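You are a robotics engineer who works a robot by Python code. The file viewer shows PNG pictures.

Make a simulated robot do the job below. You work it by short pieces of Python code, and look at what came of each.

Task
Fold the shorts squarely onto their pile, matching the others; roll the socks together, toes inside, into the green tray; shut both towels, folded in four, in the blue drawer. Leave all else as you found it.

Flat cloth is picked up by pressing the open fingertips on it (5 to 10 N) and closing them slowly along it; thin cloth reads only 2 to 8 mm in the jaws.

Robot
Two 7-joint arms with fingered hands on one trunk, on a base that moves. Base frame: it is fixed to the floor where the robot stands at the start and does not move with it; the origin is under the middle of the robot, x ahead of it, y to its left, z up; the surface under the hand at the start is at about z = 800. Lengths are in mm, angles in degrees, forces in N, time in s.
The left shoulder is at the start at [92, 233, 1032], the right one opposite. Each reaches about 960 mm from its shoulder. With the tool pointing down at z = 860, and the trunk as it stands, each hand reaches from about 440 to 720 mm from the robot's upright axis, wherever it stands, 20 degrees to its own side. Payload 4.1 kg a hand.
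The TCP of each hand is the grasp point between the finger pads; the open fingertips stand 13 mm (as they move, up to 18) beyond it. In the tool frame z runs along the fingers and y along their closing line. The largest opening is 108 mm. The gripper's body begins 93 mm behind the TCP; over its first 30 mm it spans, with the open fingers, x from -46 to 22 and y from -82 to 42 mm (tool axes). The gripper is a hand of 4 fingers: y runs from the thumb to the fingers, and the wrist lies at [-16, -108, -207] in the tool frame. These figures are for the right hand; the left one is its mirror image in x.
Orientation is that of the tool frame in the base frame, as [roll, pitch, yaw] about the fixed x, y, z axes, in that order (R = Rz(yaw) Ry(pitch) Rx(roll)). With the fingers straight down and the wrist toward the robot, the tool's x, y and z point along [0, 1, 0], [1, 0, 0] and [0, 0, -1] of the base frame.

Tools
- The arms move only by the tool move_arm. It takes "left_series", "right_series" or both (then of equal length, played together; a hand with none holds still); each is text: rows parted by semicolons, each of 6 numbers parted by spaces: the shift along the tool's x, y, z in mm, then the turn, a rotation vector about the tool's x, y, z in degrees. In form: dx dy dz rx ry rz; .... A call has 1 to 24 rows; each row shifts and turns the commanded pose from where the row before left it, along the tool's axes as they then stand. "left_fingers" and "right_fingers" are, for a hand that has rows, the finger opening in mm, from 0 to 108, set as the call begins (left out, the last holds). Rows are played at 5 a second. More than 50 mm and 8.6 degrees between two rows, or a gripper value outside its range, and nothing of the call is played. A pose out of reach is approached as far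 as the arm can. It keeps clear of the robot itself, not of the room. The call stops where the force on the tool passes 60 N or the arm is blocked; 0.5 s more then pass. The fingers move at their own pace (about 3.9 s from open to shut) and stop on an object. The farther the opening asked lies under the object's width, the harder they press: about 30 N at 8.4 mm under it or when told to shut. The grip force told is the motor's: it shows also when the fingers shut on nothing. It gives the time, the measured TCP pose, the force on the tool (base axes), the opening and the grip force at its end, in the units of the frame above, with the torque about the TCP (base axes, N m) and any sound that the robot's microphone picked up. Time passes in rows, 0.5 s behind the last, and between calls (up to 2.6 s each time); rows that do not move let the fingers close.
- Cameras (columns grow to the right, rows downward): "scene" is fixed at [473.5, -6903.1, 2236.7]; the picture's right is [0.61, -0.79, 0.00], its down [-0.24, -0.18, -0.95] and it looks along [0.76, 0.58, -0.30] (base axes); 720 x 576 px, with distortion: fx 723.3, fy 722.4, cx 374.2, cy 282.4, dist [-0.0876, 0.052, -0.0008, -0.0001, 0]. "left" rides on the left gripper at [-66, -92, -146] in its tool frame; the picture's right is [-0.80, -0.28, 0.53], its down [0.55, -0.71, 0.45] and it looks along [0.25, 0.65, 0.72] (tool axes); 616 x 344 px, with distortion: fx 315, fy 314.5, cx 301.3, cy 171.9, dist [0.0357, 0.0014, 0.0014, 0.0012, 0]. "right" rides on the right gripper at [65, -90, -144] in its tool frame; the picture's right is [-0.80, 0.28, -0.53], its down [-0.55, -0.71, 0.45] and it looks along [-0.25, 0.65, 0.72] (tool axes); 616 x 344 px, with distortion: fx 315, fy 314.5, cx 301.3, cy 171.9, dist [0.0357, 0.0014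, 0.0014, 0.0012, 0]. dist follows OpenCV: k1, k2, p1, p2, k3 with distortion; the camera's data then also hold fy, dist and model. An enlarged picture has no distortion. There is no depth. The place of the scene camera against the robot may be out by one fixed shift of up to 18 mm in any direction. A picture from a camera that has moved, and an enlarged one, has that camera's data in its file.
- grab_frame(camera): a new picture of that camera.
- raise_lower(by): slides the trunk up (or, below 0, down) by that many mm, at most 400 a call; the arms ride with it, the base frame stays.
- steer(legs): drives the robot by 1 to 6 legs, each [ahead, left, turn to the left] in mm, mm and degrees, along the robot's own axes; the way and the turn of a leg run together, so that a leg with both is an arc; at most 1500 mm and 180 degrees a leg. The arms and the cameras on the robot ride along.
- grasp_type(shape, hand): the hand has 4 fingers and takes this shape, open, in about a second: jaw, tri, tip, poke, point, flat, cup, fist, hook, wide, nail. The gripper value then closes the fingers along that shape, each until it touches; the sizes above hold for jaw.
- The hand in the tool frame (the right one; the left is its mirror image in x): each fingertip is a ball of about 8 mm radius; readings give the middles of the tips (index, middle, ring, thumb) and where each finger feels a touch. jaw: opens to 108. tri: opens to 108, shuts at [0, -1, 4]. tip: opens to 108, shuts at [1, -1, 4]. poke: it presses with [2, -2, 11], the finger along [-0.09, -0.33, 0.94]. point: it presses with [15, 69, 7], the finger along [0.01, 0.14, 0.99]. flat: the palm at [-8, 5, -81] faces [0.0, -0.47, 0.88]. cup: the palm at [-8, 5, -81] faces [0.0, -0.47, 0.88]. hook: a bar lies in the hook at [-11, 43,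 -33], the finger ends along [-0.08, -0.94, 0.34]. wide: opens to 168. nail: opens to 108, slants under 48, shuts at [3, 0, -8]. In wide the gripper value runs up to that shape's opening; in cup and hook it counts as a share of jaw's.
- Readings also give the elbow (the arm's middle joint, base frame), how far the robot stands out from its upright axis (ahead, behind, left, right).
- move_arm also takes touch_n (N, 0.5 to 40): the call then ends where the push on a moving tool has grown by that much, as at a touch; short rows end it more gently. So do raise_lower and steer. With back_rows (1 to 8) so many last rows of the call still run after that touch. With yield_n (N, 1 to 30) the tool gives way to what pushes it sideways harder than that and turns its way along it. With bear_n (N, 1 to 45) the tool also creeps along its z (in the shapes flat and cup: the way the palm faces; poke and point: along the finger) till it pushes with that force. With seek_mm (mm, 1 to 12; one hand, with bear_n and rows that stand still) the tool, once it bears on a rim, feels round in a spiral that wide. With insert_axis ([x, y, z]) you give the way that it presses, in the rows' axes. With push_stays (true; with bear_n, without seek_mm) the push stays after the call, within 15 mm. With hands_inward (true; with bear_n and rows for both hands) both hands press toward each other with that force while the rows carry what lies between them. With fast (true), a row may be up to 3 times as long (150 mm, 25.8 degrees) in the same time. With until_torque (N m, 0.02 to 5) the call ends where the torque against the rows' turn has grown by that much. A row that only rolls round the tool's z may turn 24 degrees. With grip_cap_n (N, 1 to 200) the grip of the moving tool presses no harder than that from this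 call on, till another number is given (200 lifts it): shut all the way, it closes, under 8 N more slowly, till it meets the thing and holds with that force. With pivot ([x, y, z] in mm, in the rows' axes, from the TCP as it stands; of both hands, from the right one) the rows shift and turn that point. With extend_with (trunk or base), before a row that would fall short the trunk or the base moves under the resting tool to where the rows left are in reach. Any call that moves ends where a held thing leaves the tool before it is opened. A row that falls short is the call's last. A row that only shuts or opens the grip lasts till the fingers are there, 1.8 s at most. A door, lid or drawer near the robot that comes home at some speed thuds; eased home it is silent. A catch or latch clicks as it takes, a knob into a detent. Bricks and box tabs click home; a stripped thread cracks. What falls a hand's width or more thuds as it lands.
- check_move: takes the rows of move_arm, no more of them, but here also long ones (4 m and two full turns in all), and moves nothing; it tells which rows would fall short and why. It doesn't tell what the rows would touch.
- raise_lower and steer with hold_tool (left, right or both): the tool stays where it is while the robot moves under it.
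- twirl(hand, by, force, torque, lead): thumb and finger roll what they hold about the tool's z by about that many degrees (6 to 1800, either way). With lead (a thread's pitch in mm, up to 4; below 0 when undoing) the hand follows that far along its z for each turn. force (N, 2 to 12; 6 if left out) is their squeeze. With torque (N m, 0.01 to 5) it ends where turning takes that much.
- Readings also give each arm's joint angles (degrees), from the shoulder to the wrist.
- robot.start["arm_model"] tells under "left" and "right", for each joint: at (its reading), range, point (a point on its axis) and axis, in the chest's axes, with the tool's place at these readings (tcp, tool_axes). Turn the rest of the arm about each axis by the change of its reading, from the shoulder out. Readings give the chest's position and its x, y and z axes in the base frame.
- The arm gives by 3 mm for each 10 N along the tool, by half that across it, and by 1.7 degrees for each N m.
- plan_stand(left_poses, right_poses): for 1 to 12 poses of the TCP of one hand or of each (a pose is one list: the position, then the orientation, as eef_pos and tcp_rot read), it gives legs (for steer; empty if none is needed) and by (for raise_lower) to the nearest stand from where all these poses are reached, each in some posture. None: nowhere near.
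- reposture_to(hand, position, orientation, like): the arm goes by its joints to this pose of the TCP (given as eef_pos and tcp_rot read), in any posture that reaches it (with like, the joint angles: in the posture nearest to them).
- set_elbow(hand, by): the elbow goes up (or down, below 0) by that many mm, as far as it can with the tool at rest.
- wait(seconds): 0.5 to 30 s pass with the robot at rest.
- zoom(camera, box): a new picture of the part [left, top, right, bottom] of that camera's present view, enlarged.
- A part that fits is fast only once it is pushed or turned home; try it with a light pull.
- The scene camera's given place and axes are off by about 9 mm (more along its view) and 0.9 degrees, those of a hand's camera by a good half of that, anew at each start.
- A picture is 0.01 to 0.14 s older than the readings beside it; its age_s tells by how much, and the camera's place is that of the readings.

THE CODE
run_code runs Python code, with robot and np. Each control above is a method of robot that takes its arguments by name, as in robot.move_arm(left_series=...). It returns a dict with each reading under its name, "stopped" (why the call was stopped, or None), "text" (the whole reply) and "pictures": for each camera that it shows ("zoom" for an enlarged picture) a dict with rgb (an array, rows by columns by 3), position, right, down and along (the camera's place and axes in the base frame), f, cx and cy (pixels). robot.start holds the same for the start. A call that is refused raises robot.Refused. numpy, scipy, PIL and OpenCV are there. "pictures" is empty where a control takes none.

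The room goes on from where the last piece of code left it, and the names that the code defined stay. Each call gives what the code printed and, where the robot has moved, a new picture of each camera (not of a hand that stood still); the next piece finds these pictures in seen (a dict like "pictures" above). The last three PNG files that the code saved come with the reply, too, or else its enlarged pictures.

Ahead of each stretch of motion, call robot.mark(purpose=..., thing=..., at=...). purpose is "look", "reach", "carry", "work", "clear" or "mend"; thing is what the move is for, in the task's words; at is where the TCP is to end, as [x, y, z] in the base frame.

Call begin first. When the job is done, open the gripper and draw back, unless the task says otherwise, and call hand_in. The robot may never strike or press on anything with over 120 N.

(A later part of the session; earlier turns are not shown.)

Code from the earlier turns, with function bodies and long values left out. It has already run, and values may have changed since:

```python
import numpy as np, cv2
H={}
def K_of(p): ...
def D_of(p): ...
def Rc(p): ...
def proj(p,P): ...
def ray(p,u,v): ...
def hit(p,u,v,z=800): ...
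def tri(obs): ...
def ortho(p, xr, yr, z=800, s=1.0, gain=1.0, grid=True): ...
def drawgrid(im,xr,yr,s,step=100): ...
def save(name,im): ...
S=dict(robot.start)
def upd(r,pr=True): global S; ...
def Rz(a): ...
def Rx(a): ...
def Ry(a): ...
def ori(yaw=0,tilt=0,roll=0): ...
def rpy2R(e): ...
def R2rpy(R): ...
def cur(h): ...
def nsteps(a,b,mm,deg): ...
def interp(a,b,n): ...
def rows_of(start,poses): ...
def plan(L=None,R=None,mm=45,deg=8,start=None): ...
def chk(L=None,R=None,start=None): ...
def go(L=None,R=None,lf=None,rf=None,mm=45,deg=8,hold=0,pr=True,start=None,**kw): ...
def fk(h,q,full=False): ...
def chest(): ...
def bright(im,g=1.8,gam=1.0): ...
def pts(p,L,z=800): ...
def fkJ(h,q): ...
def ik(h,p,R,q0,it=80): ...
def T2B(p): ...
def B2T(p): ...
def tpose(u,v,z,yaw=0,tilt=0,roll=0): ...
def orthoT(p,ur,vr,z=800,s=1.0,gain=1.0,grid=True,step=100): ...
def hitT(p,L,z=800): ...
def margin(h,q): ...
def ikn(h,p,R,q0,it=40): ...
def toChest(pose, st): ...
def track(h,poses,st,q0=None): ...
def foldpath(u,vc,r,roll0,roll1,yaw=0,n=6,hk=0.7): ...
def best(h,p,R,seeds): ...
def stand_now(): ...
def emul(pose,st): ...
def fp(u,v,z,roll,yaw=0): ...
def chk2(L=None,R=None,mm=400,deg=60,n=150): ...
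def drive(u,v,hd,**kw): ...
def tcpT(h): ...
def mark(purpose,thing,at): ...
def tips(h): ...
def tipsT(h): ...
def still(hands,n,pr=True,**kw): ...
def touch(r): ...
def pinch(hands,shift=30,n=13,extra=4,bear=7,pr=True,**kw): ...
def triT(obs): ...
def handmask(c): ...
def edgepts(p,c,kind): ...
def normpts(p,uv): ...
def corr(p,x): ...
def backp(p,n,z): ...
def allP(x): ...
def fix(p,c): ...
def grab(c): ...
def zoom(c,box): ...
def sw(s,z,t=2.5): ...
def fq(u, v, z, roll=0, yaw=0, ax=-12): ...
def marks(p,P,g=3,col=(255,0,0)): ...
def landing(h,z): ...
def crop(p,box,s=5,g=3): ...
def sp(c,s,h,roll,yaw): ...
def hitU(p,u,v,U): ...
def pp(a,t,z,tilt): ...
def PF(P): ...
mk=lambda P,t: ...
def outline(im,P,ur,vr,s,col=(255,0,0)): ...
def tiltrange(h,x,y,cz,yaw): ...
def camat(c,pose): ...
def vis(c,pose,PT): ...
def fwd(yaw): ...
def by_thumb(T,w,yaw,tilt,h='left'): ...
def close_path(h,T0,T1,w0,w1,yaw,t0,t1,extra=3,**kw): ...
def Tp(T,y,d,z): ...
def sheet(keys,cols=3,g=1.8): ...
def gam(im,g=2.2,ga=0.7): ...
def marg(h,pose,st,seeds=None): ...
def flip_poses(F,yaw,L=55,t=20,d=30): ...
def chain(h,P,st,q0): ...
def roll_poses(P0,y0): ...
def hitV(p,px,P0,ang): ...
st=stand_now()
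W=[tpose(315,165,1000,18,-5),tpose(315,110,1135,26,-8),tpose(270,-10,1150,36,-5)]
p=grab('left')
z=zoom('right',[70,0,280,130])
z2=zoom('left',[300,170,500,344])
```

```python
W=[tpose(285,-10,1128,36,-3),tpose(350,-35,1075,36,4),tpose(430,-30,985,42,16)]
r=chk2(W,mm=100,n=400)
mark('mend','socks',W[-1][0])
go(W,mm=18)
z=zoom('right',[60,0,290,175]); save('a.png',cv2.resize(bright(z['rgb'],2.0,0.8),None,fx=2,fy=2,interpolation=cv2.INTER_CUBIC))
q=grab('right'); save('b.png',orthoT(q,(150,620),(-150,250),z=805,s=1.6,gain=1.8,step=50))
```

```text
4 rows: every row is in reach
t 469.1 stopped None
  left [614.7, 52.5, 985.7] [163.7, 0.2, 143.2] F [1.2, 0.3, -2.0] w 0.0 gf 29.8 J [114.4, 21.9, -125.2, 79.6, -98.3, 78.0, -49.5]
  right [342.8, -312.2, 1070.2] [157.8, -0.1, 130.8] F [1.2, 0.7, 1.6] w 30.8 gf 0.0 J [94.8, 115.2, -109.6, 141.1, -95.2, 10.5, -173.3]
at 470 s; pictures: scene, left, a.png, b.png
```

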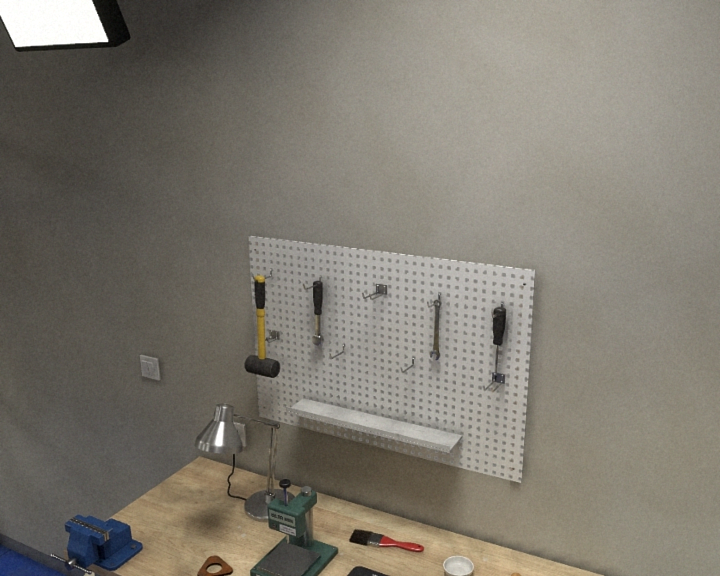

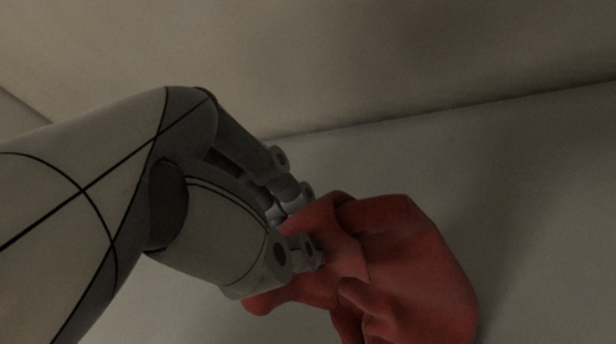

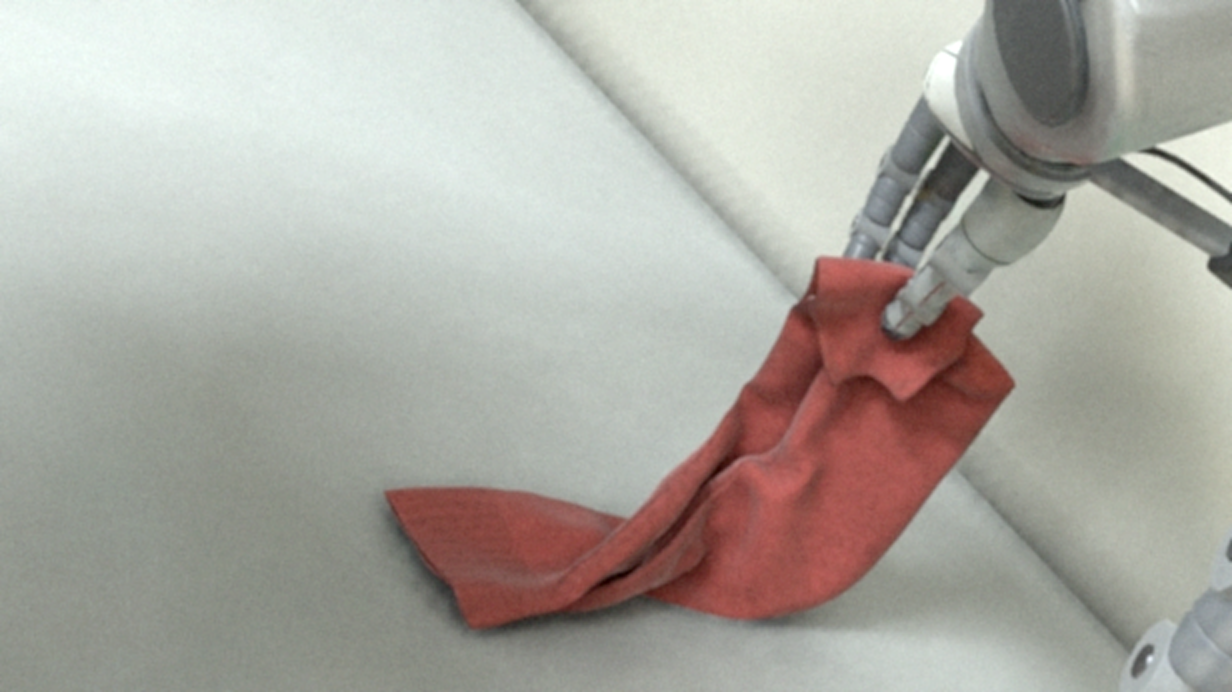

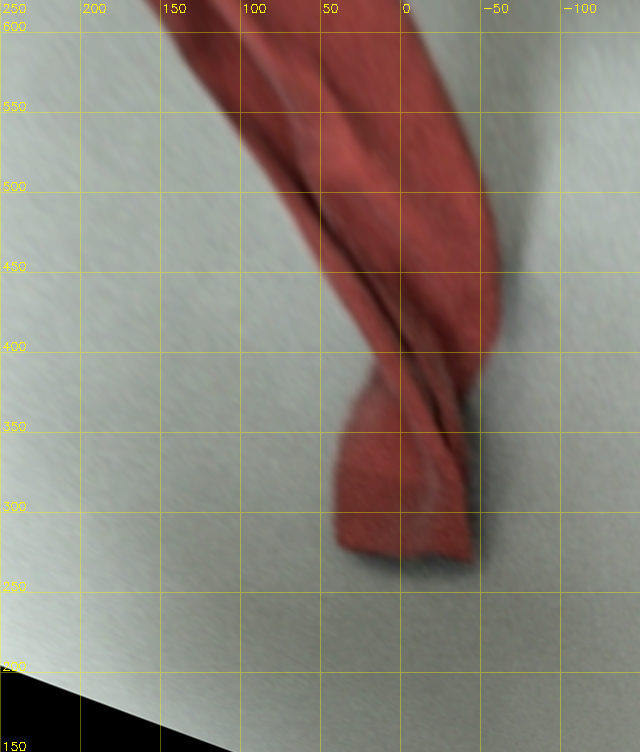

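```python
for yaw in (-10,-25,-40,-55):
    print(yaw); r=chk2([tpose(370,-40,1085,25,0),tpose(330,-50,1150,yaw,-5),tpose(360,-15,1100,yaw,0),tpose(400,35,1030,yaw+15,5)],mm=100,deg=30,n=300)
for nm,a,b in [('cuffA in',(300,650),(690,625)),('cuffB in',(325,686),(688,600)),('cuffA out',(162,596),(375,490))]:
    print(nm,end=' '); triT([(H['hang_zr'],a[0]/2,a[1]/2),(H['hang_zl'],b[0]/2,b[1]/2)])
```

```text
-10
    6 rows: every row is in reach
-25
    6 rows: every row is in reach
-40
    7 rows: every row is in reach
-55
    7 rows: every row is in reach
cuffA in [224.1 -17.5 862.5] [array([-1.4, -0.8]), array([ 1. , -0.6])]
cuffB in [232.7 -16.6 851. ] [array([-7.1, -4.7]), array([ 5.8, -3.3])]
cuffA out [253.1 105.9 794.4] [array([-27.6, -24.2]), array([ 22.6, -10.9])]
at 470 s; pictures: scene
```

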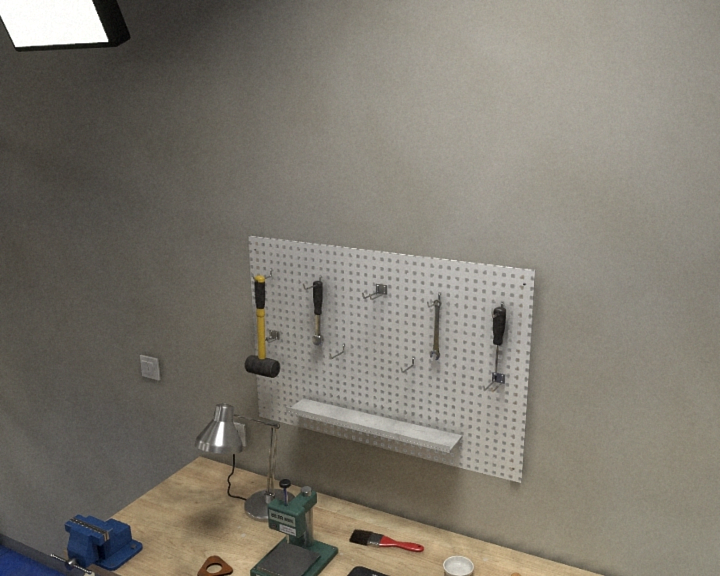

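```python
W=[tpose(370,-40,1085,20,3),tpose(305,-60,1150,-45,-3)]
mark('mend','socks',W[-1][0])
go(W,mm=25)
z=zoom('right',[60,0,300,190]); H['hang_zr2']=z; save('a.png',cv2.resize(bright(z['rgb'],2.2,0.7),None,fx=2,fy=2,interpolation=cv2.INTER_CUBIC))
z2=zoom('left',[280,170,520,344]); H['hang_zl2']=z2; save('b.png',cv2.resize(bright(z2['rgb'],2.6,0.8),None,fx=2,fy=2,interpolation=cv2.INTER_CUBIC))
```

```text
t 473.6 stopped None
  left [496.4, 0.3, 1150.6] [-177.2, -0.1, 55.8] F [1.5, -1.5, -1.3] w 0.0 gf 30.4 J [118.5, 60.1, -104.5, 104.9, -78.1, 44.6, -147.8]
  right [343.0, -311.6, 1069.9] [157.8, -0.2, 130.9] F [1.8, 1.0, 1.3] w 30.8 gf 0.1 J [93.9, 115.0, -108.9, 141.0, -95.1, 10.2, -173.4]
at 475 s; pictures: scene, left, a.png, b.png
```

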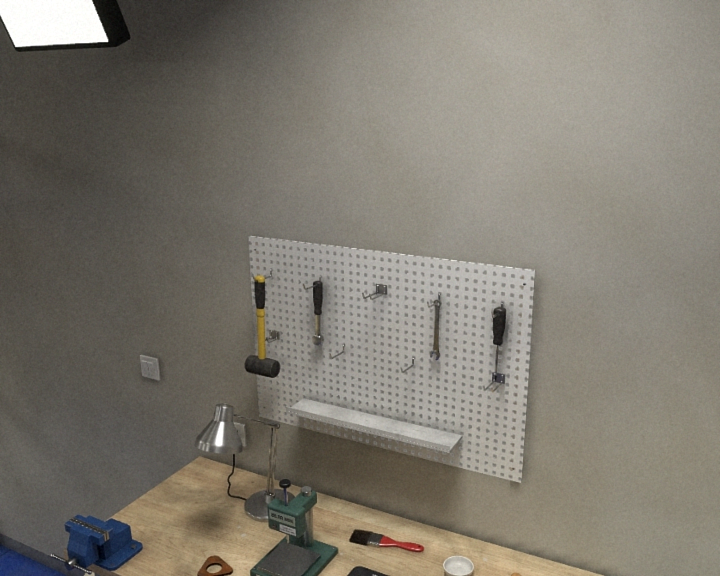

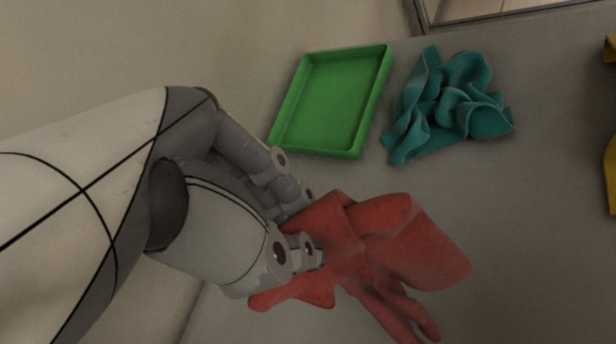

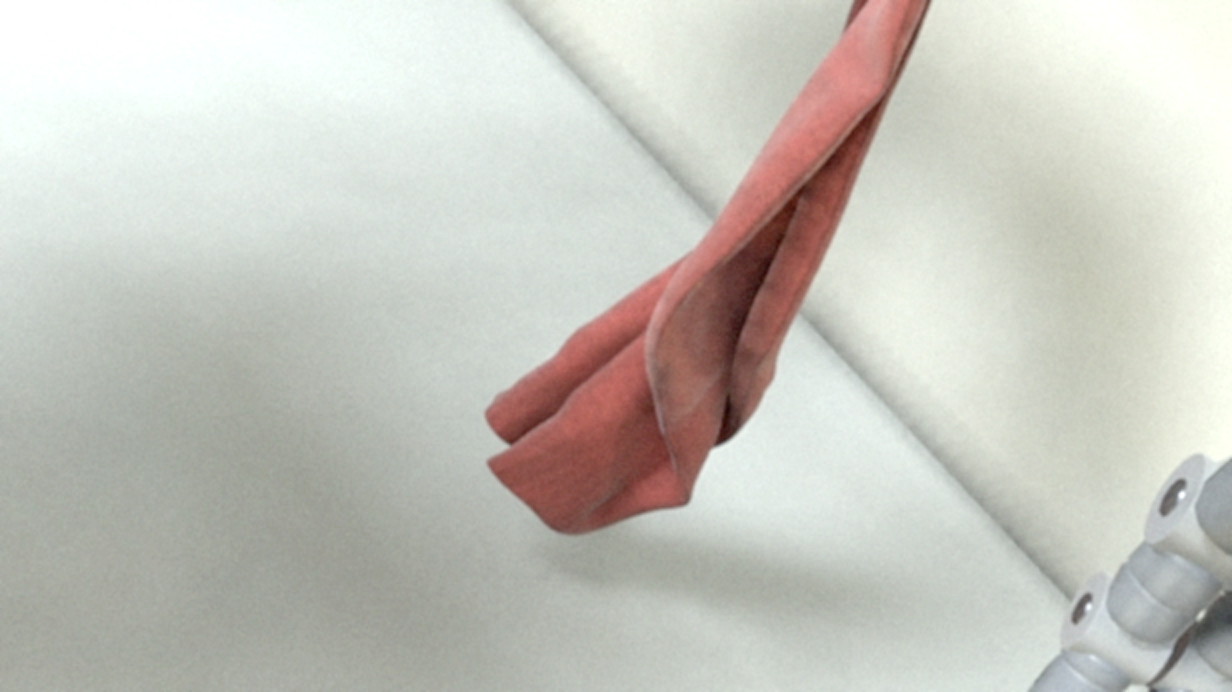

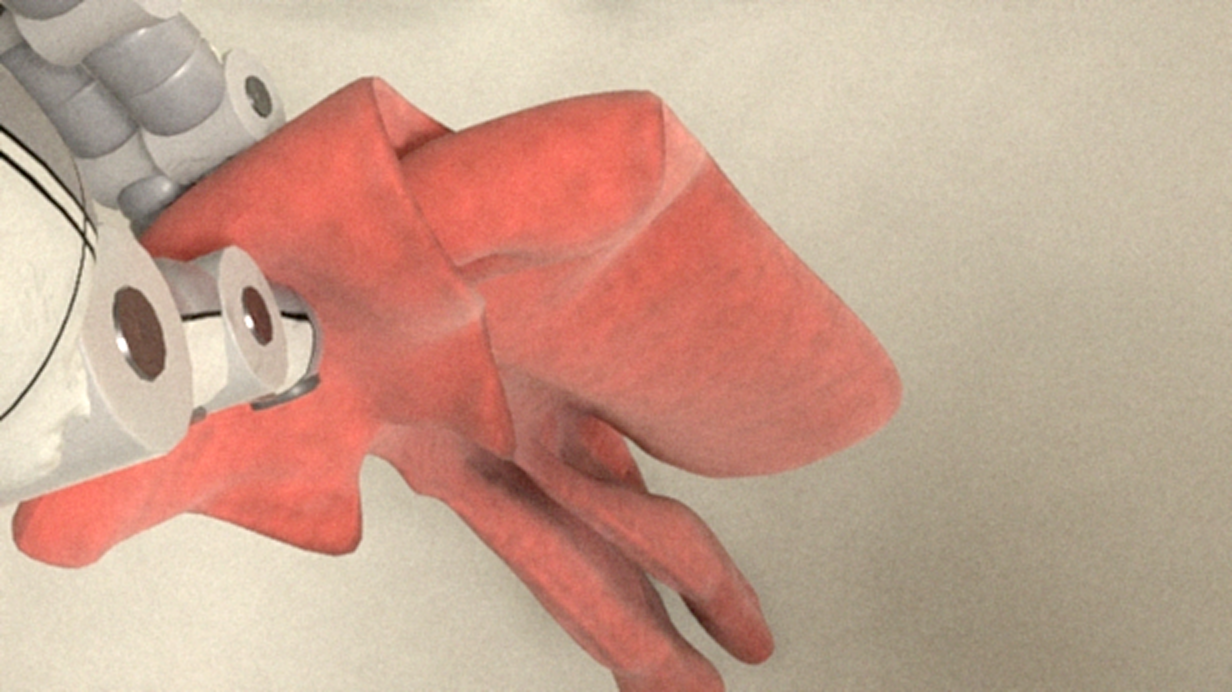

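```python
W=[tpose(328,-50,1118,-42,0),tpose(388,-20,1058,-25,4),tpose(440,35,985,20,12)]
r=chk2(W,mm=100,n=400)
mark('mend','socks',W[-1][0])
go(W,mm=18)
z=zoom('right',[60,0,290,175]); save('a.png',cv2.resize(bright(z['rgb'],2.0,0.8),None,fx=2,fy=2,interpolation=cv2.INTER_CUBIC))
q=grab('right'); save('b.png',orthoT(q,(150,620),(-150,250),z=805,s=1.6,gain=1.8,step=50))
```

```text
4 rows: every row is in reach
t 479.5 stopped None
  left [611.4, 118.0, 984.5] [168.1, 0.0, 120.8] F [-1.1, -0.8, -1.3] w 0.0 gf 29.9 J [107.3, 44.0, -114.1, 97.3, -121.1, 69.8, -63.4]
  right [343.0, -311.7, 1069.9] [157.9, -0.2, 130.9] F [1.7, 0.8, 1.4] w 30.8 gf 0.2 J [92.4, 115.1, -107.3, 141.1, -95.1, 10.1, -173.3]
at 480 s; pictures: scene, left, a.png, b.png
```

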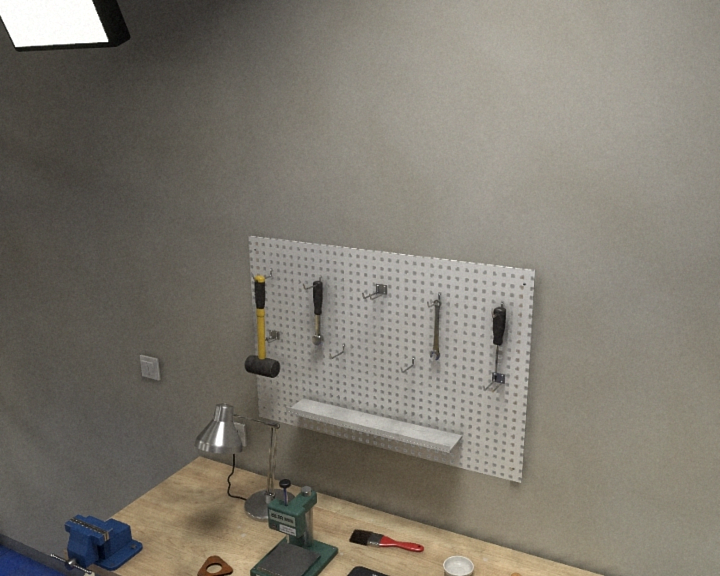

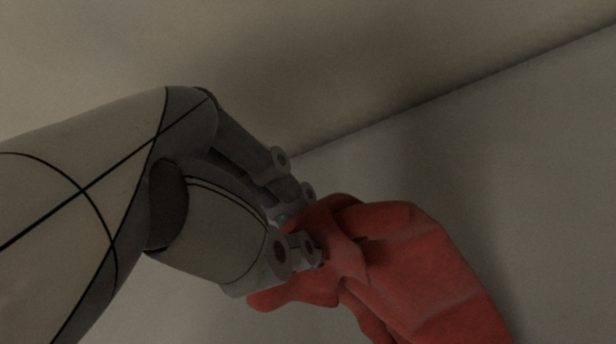

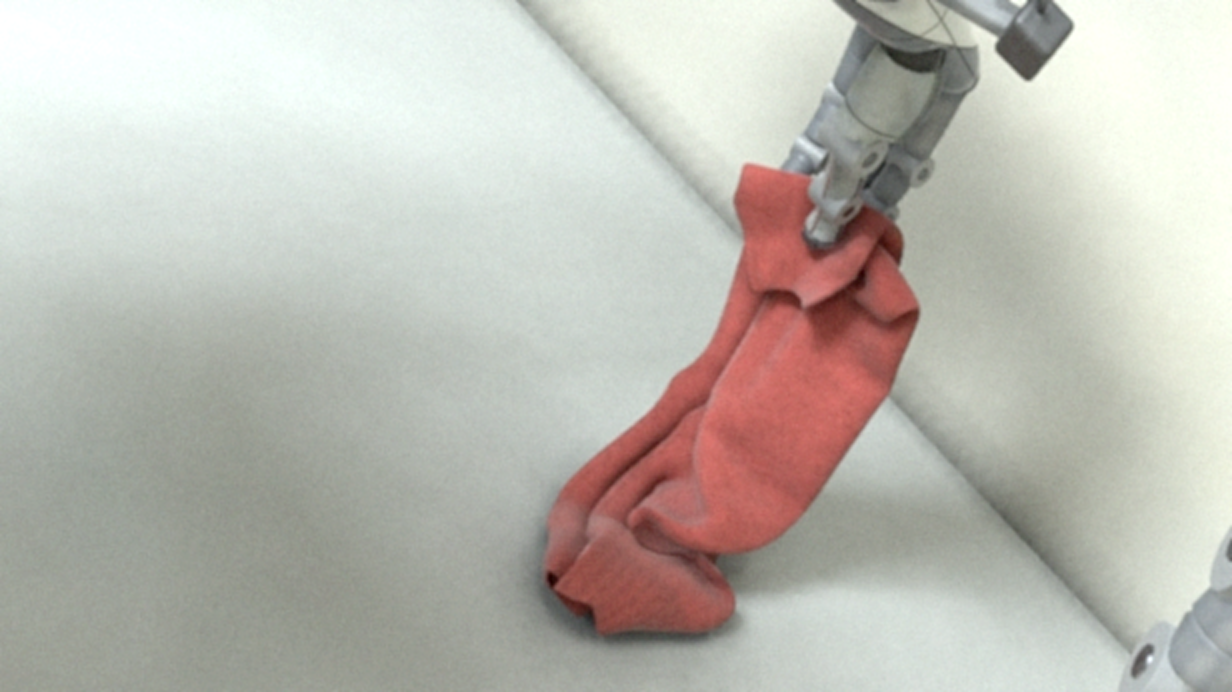

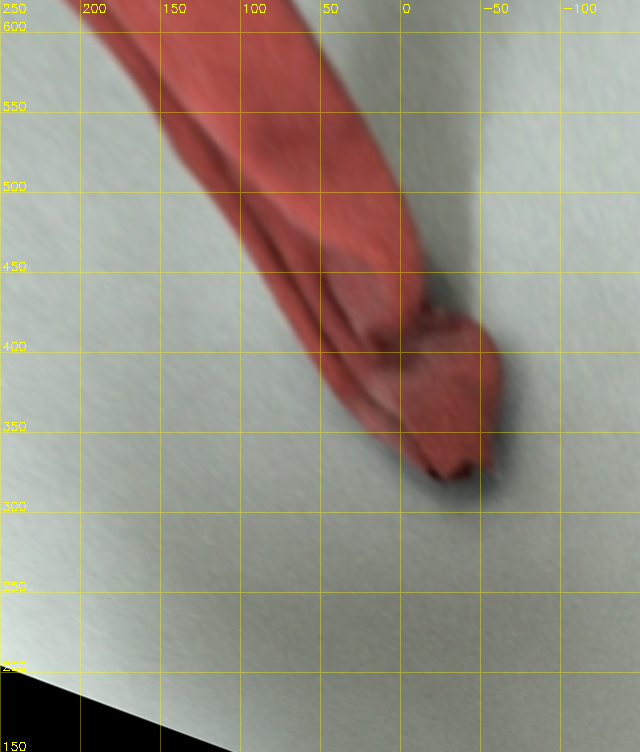

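```python
W=[tpose(485,110,905,45,-2),tpose(512,178,836,60,-16)]
r=chk2(W,mm=100,n=400)
if 'every row is in reach' in r['text']:
    mark('work','socks',W[-1][0])
    go(W,mm=16)
    z=zoom('right',[90,30,280,150]); save('a.png',cv2.resize(bright(z['rgb'],2.0,0.8),None,fx=2,fy=2,interpolation=cv2.INTER_CUBIC))
    q=grab('right'); H['c2_r7']=q; save('b.png',orthoT(q,(250,650),(-120,280),z=808,s=1.8,gain=1.8,step=50))
```

```text
4 rows: every row is in reach
t 483.4 stopped None
  left [653.0, 272.8, 835.6] [-163.7, 0.2, 161.2] F [1.1, -1.1, -0.6] w 0.0 gf 29.9 J [81.3, 47.1, -105.3, 55.0, -90.6, 64.0, -81.4]
  right [342.9, -311.3, 1070.0] [157.9, -0.1, 130.8] F [1.1, 0.6, 1.4] w 30.8 gf 0.1 J [92.4, 115.1, -107.4, 141.1, -95.0, 10.0, -173.4]
at 484 s; pictures: scene, left, a.png, b.png
```

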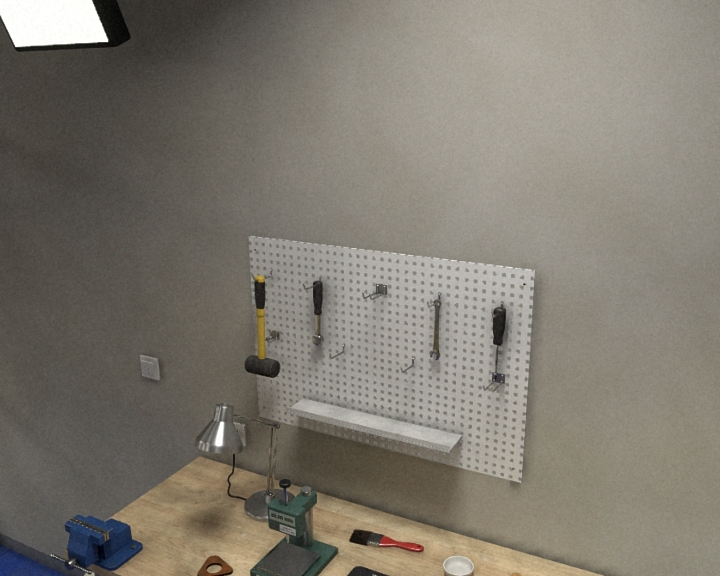

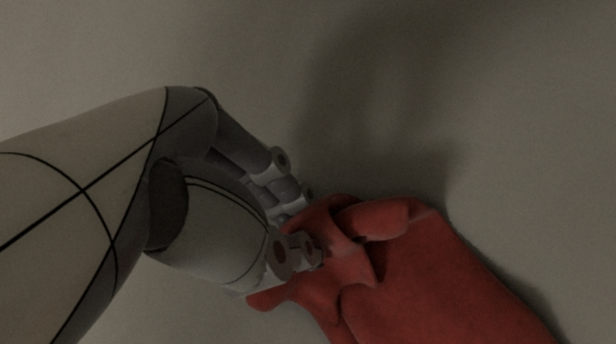

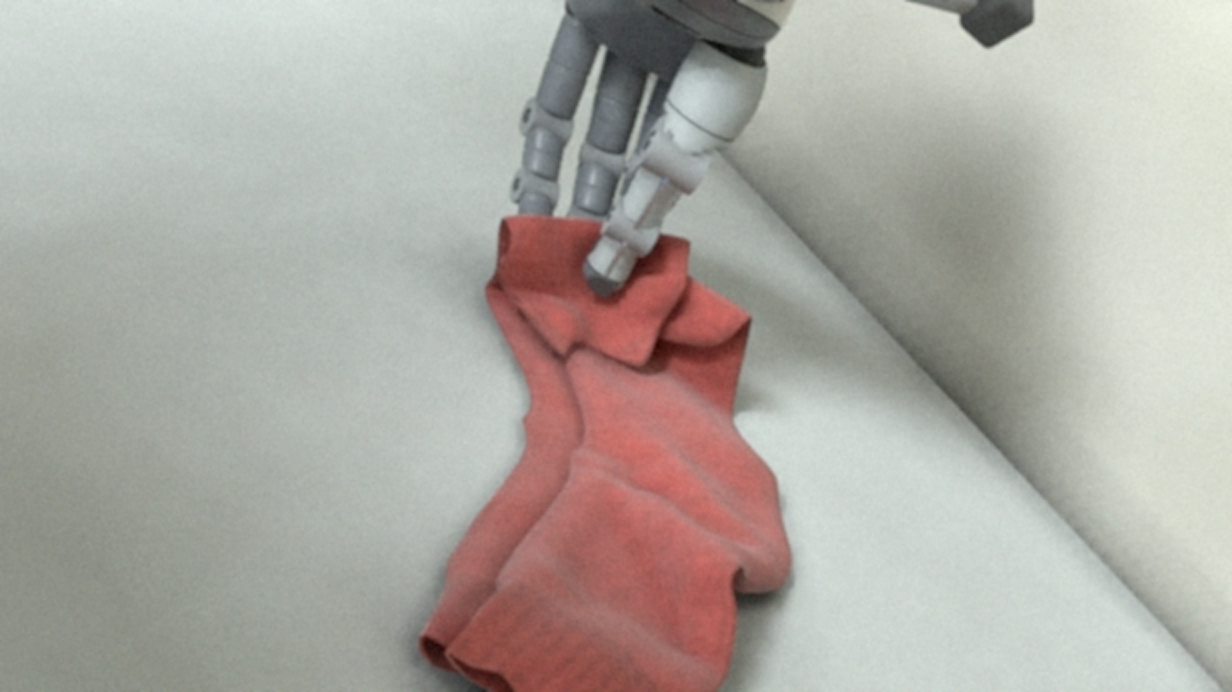

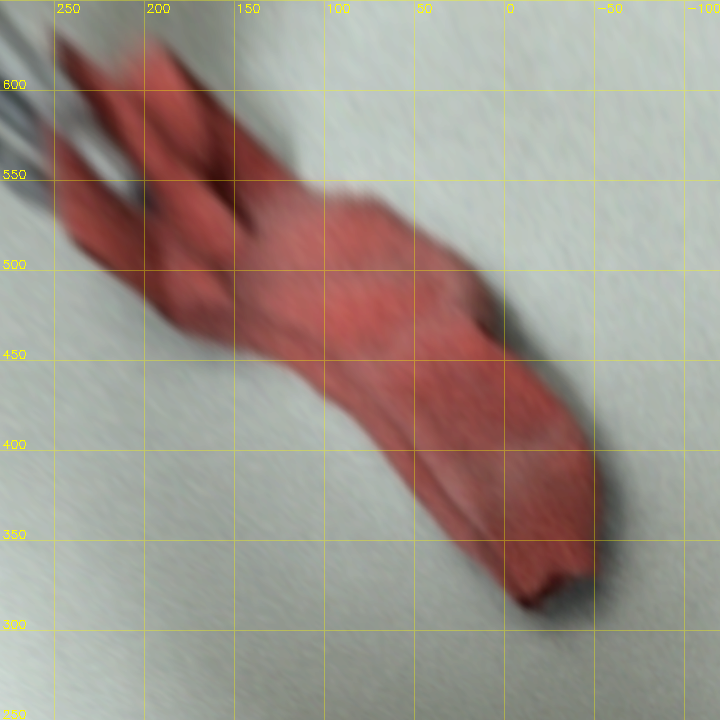

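```python
def open_path(h,T0,T1,w1,yaw,t0,t1,after=[],w0=0,**kw):
    n=int(np.ceil((w1-w0)/5.54)); T0=np.array(T0,float); T1=np.array(T1,float)
    P=[by_thumb(T0+(T1-T0)*i/n,w0+(w1-w0)*i/n,yaw,t0+(t1-t0)*i/n,h) for i in range(1,n+1)]
    last=P[-1]
    for a in after:
        P+=interp(last,a,nsteps(last,a,25,8)); last=a
    rows=rows_of(by_thumb(T0,w0,yaw,t0,h),P)
    return upd(robot.move_arm(**{h+'_series':'; '.join(rows),h+'_fingers':w1},**kw))
print(tipsT('left'))
Y=64
W=[by_thumb([505,168,866],0,62,4),by_thumb([499,152,864],0,Y,45),by_thumb([493,136,836],0,Y,45),by_thumb([492,134,822],0,Y,45)]
r=chk2(W+[by_thumb([474,96,824],50,Y,22)],mm=100,deg=30,n=400)
if 'every row is in reach' in r['text']:
    mark('work','socks',W[-1][0])
    go(W,mm=[14,14,10,7])
    print(tipsT('left'))
    z=zoom('right',[90,30,280,150]); save('a.png',cv2.resize(bright(z['rgb'],2.0,0.8),None,fx=2,fy=2,interpolation=cv2.INTER_CUBIC))
    p=grab('left'); save('b.png',cv2.resize(bright(p['rgb'],2.4,0.8),None,fx=2,fy=2,interpolation=cv2.INTER_CUBIC))
```

```text
[[521.9 179.  828.6]
 [509.6 186.8 827. ]
 [486.7 193.9 833.9]
 [506.5 169.1 834.3]]
    6 rows: every row is in reach
t 487.2 stopped None
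  left [646.6, 227.6, 829.6] [134.7, -0.1, 165.1] F [-0.3, 0.1, -0.6] w 0.0 gf 29.6 J [81.1, 12.8, -123.8, 43.8, -125.9, 100.4, -46.2]
  right [343.1, -311.9, 1070.1] [157.8, -0.2, 130.9] F [1.2, 0.2, 1.2] w 30.8 gf 0.0 J [92.2, 115.2, -106.9, 141.2, -94.7, 10.2, -173.5]
[[508.9 142.  831.3]
 [493.9 150.5 831.9]
 [470.4 148.7 830.5]
 [494.8 132.3 821.4]]
at 487 s; pictures: scene, left, a.png, b.png
```

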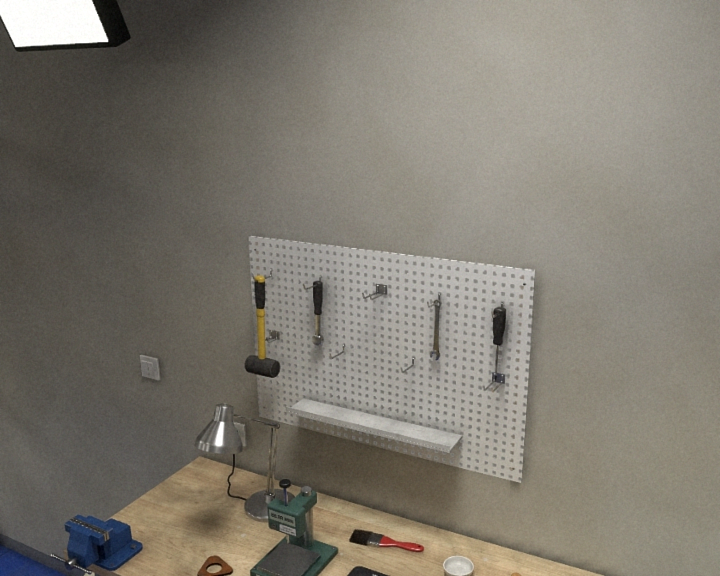

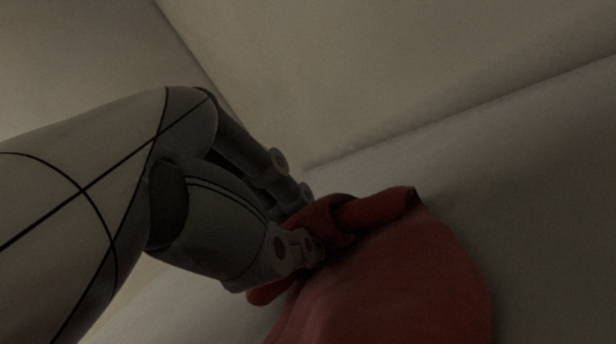

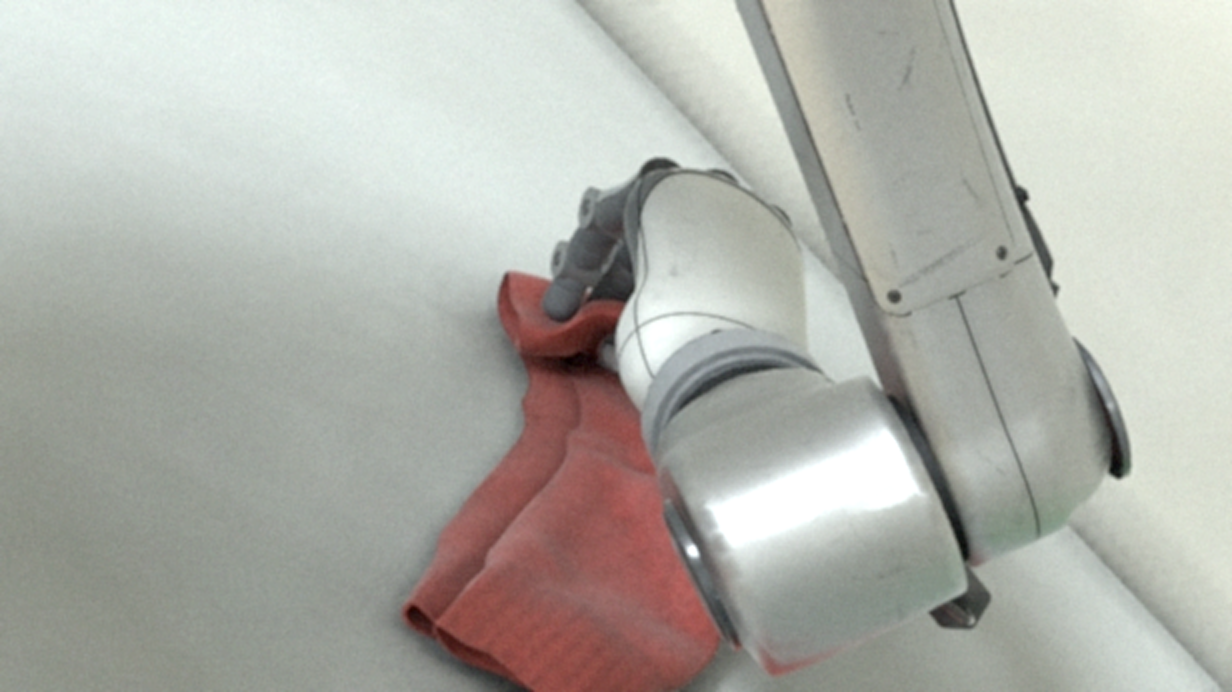

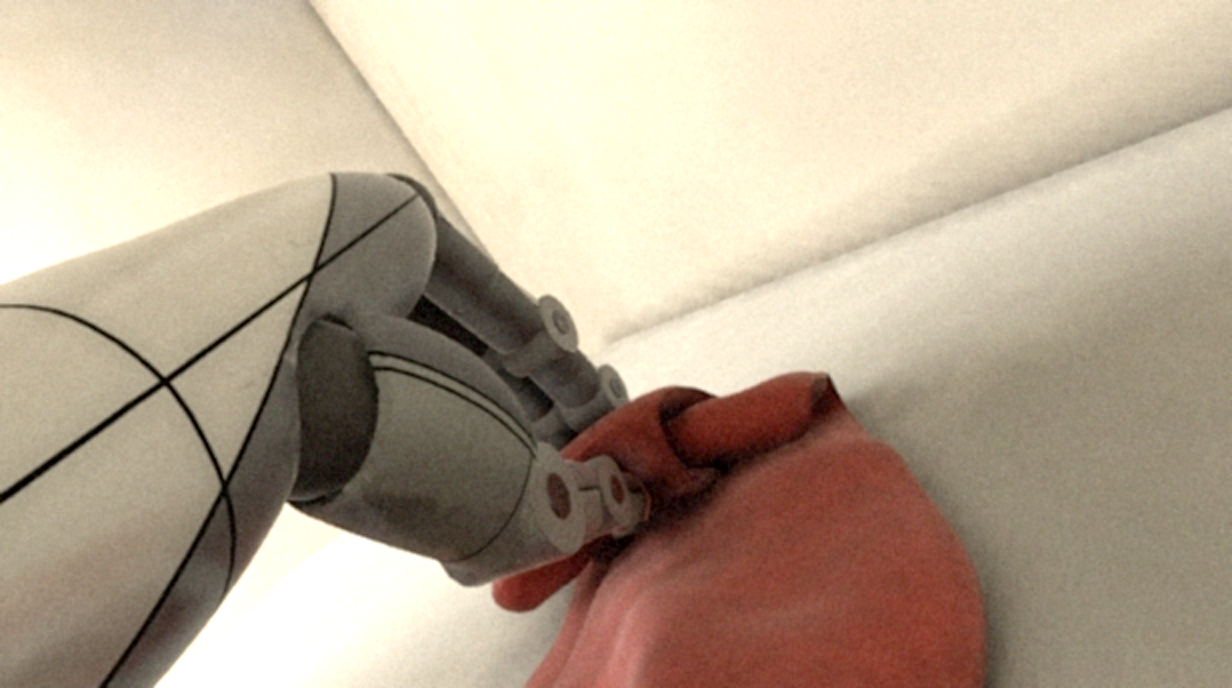

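```python
z=zoom('left',[280,165,460,275]); save('a.png',cv2.resize(bright(z['rgb'],3,0.7),None,fx=2,fy=2,interpolation=cv2.INTER_CUBIC))
z2=zoom('right',[155,60,215,110]); save('b.png',cv2.resize(bright(z2['rgb'],2.2,0.7),None,fx=2,fy=2,interpolation=cv2.INTER_CUBIC))
pl=grab('left')
print('right corner', [hitT(pl,[(414,188)],zz)[0] for zz in (812,820,828)])
print('strip right edge',hitT(pl,[(432,217),(470,255),(491,300),(490,340)],806))
```

```text
right corner [array([566. , 126.5, 812. ]), array([553.6, 101.3, 820. ]), array([541.3,  76.1, 828. ])]
strip right edge [[548.8  93.6 806. ]
 [531.8  51.6 806. ]
 [518.6  31.1 806. ]
 [508.5  22.7 806. ]]
at 487 s; pictures: a.png, b.png
```

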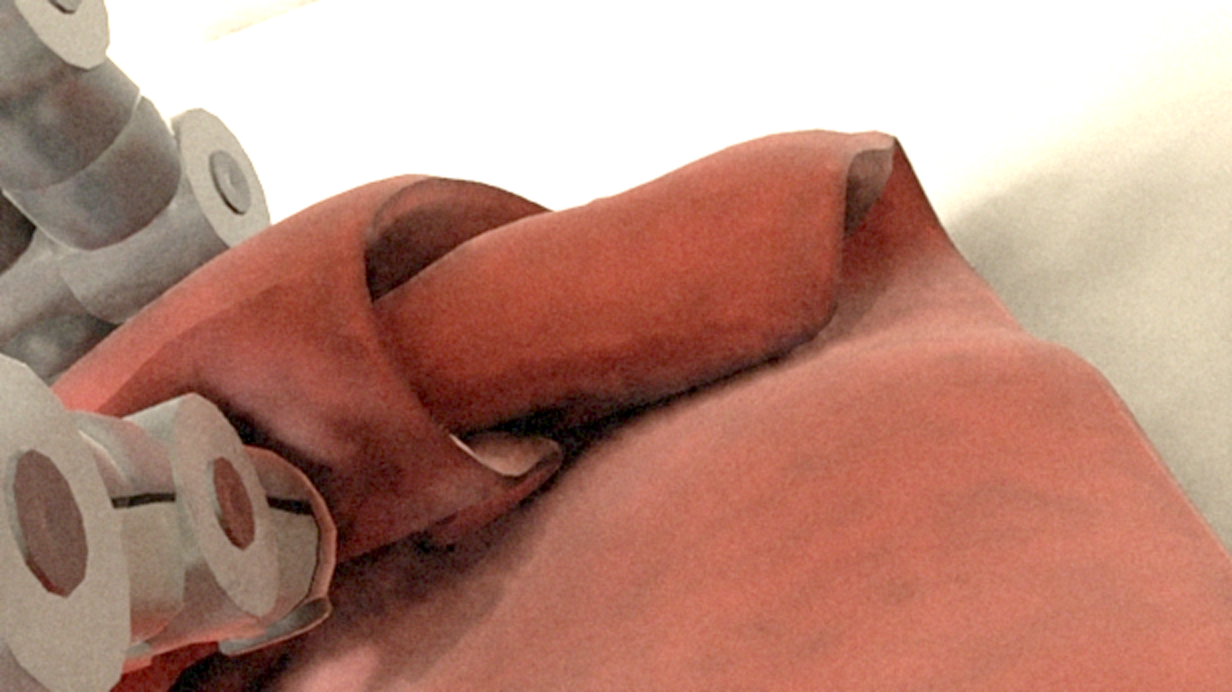

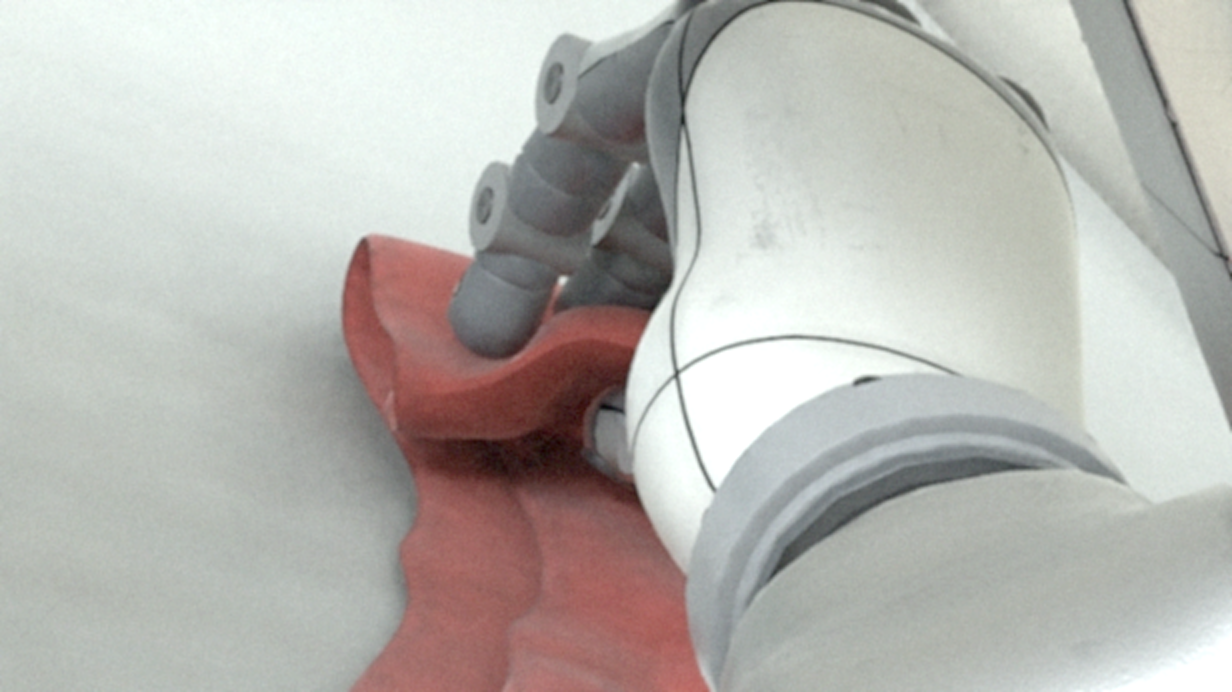

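```python
mark('work','socks',by_thumb([488,128,880],50,56,-8)[0])
go([by_thumb([489,128,821],0,Y,45)],mm=7,pr=False)
open_path('left',[489,128,821],[471,91,824],50,Y,45,24,after=[by_thumb([470,90,850],50,62,14),by_thumb([482,118,885],50,56,-8)])
p=grab('left'); H['c2_l8']=p; save('b.png',orthoT(p,(380,620),(0,240),z=820,s=3.5,gain=2.6,step=20))
z=zoom('right',[110,40,260,150]); H['c2_zr8']=z; save('a.png',cv2.resize(bright(z['rgb'],2.0,0.8),None,fx=2,fy=2,interpolation=cv2.INTER_CUBIC))
```

```text
t 491.7 stopped None
  left [651.9, 238.4, 883.9] [-171.6, -0.2, 157.1] F [1.7, -0.3, -0.4] w 50.1 gf 0.1 J [86.3, 46.7, -102.3, 64.2, -101.5, 72.2, -73.7]
  right [342.9, -310.8, 1070.0] [157.9, -0.1, 130.7] F [1.0, 1.5, 1.4] w 30.8 gf 0.0 J [92.0, 115.2, -107.0, 141.1, -94.5, 10.0, -173.8]
at 492 s; pictures: scene, left, b.png, a.png
```

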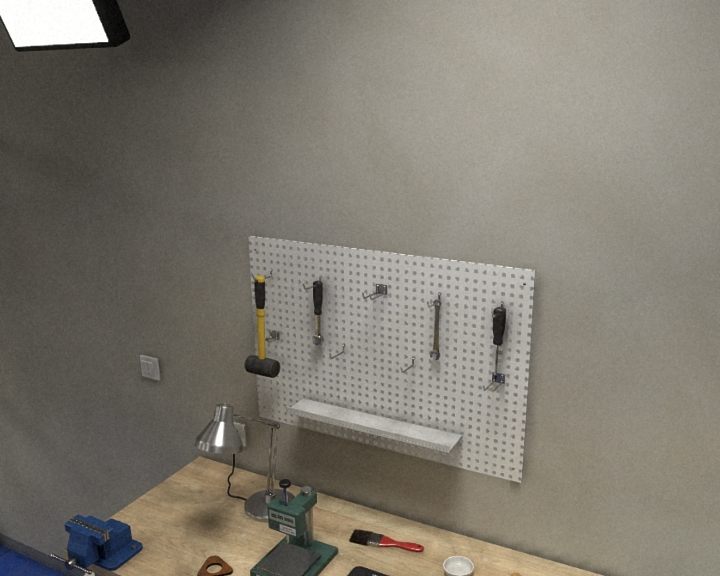

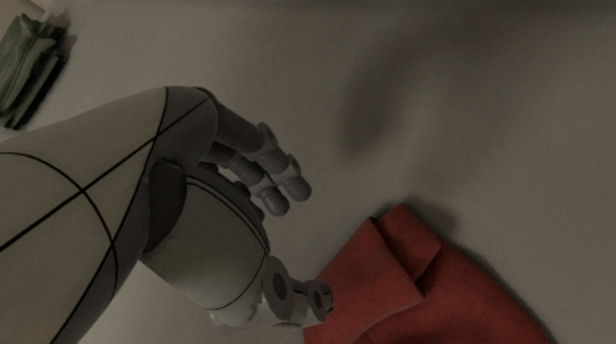

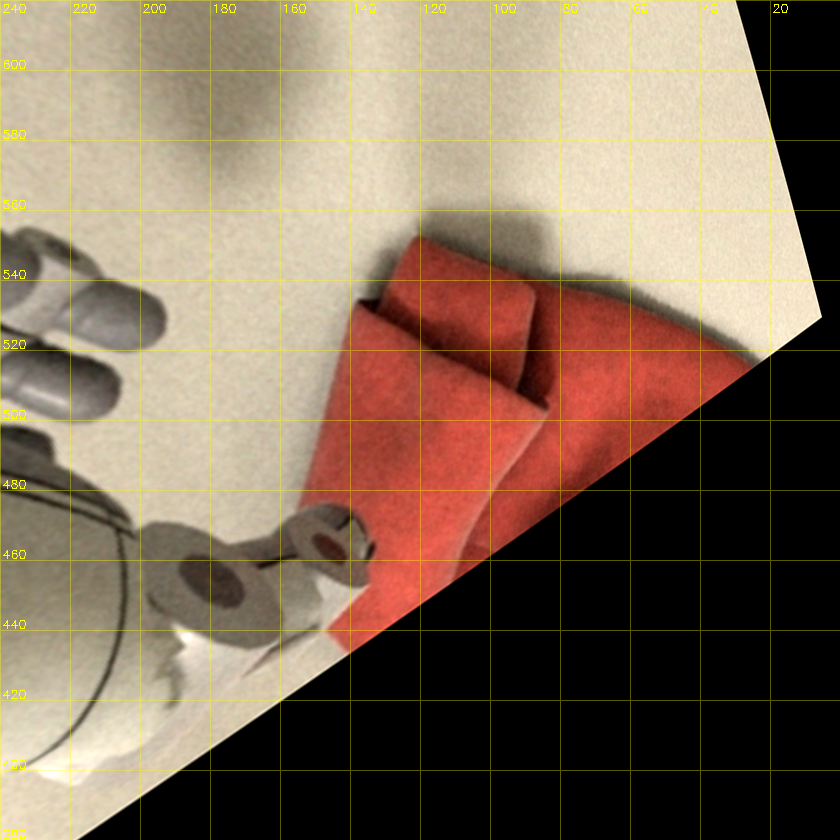

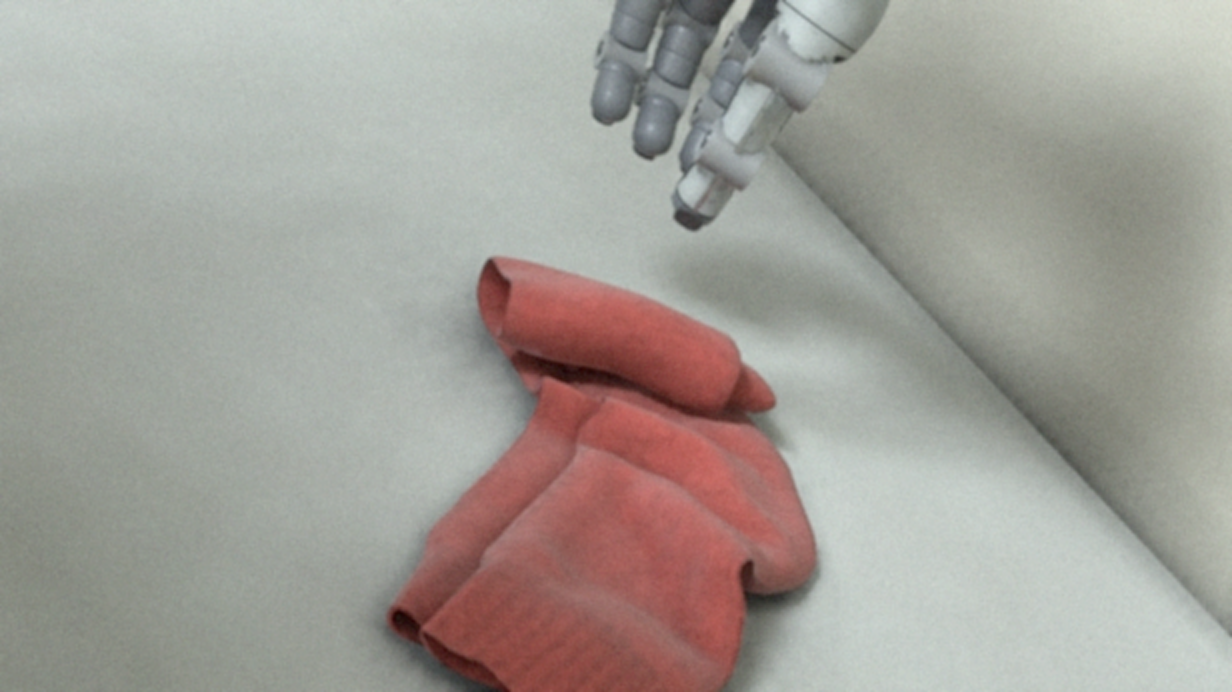

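```python
def scoop(h,T,w0,yaw,zf=811,t_end=-32,rise=2,extra=3,**kw):
    # thumb stays at T, fingers sweep in at height zf
    T=np.array(T,float); n=int(np.ceil(w0/5.54))
    def pose(w,k):
        tz=T[2]+rise*k; tl=max(t_end,-np.degrees(np.arcsin(min(0.9,(tz-zf)/(max(w,4)+16)))))
        return by_thumb([T[0],T[1],tz],w,yaw,tl,h)
    P=[pose(w0*(1-i/n),i/n) for i in range(n+1)]
    return P
def run_close(h,P,extra=3,**kw):
    rows=rows_of(P[0],P[1:])+['0 0 0 0 0 0']*extra
    return upd(robot.move_arm(**{h+'_series':'; '.join(rows),h+'_fingers':0},**kw))
T=[489,118,822]; Y=69
P=scoop('left',T,50,Y)
W2=[by_thumb([484,108,864],0,66,0),by_thumb([470,84,866],0,58,45),by_thumb([458,63,845],0,53,45),by_thumb([456,60,826],0,53,45)]
r=chk2([P[0],P[-1]]+W2+[by_thumb([430,26,830],50,53,22)],mm=100,deg=30,n=400)
if 'every row is in reach' in r['text']:
    mark('work','socks',P[0][0])
    go([(P[0][0]+[0,0,25],P[0][1]),P[0]],mm=[20,9],pr=False); print(tipsT('left'),S['left_contact_force'])
    run_close('left',P,grip_cap_n=20)
    print(tipsT('left'))
    z=zoom('right',[110,40,260,150]); save('a.png',cv2.resize(bright(z['rgb'],2.0,0.8),None,fx=2,fy=2,interpolation=cv2.INTER_CUBIC))
    p=grab('left'); save('b.png',cv2.resize(bright(p['rgb'],2.4,0.8),None,fx=2,fy=2,interpolation=cv2.INTER_CUBIC))
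```

```text
9 rows: every row is in reach
[[523.  173.7 811.1]
 [505.  180.1 810.8]
 [488.4 187.5 814.8]
 [487.4 116.9 823. ]] [1.5, -0.9, 0.9]
t 496.3 stopped None
  left [646.9, 216.8, 822.1] [-148.3, 0.3, 170.1] F [1.2, 1.0, -0.1] w 0.0 gf 20.5 J [73.2, 45.8, -90.8, 50.6, -84.6, 68.0, -81.8]
  right [343.1, -311.2, 1070.0] [157.9, -0.1, 130.7] F [1.0, -0.3, 2.1] w 30.8 gf 0.0 J [92.0, 115.2, -106.9, 141.1, -94.5, 10.1, -173.7]
[[504.2 121.9 815.3]
 [485.1 129.2 814.1]
 [468.3 134.8 821.5]
 [488.5 110.6 825.8]]
at 496 s; pictures: scene, left, a.png, b.png
```

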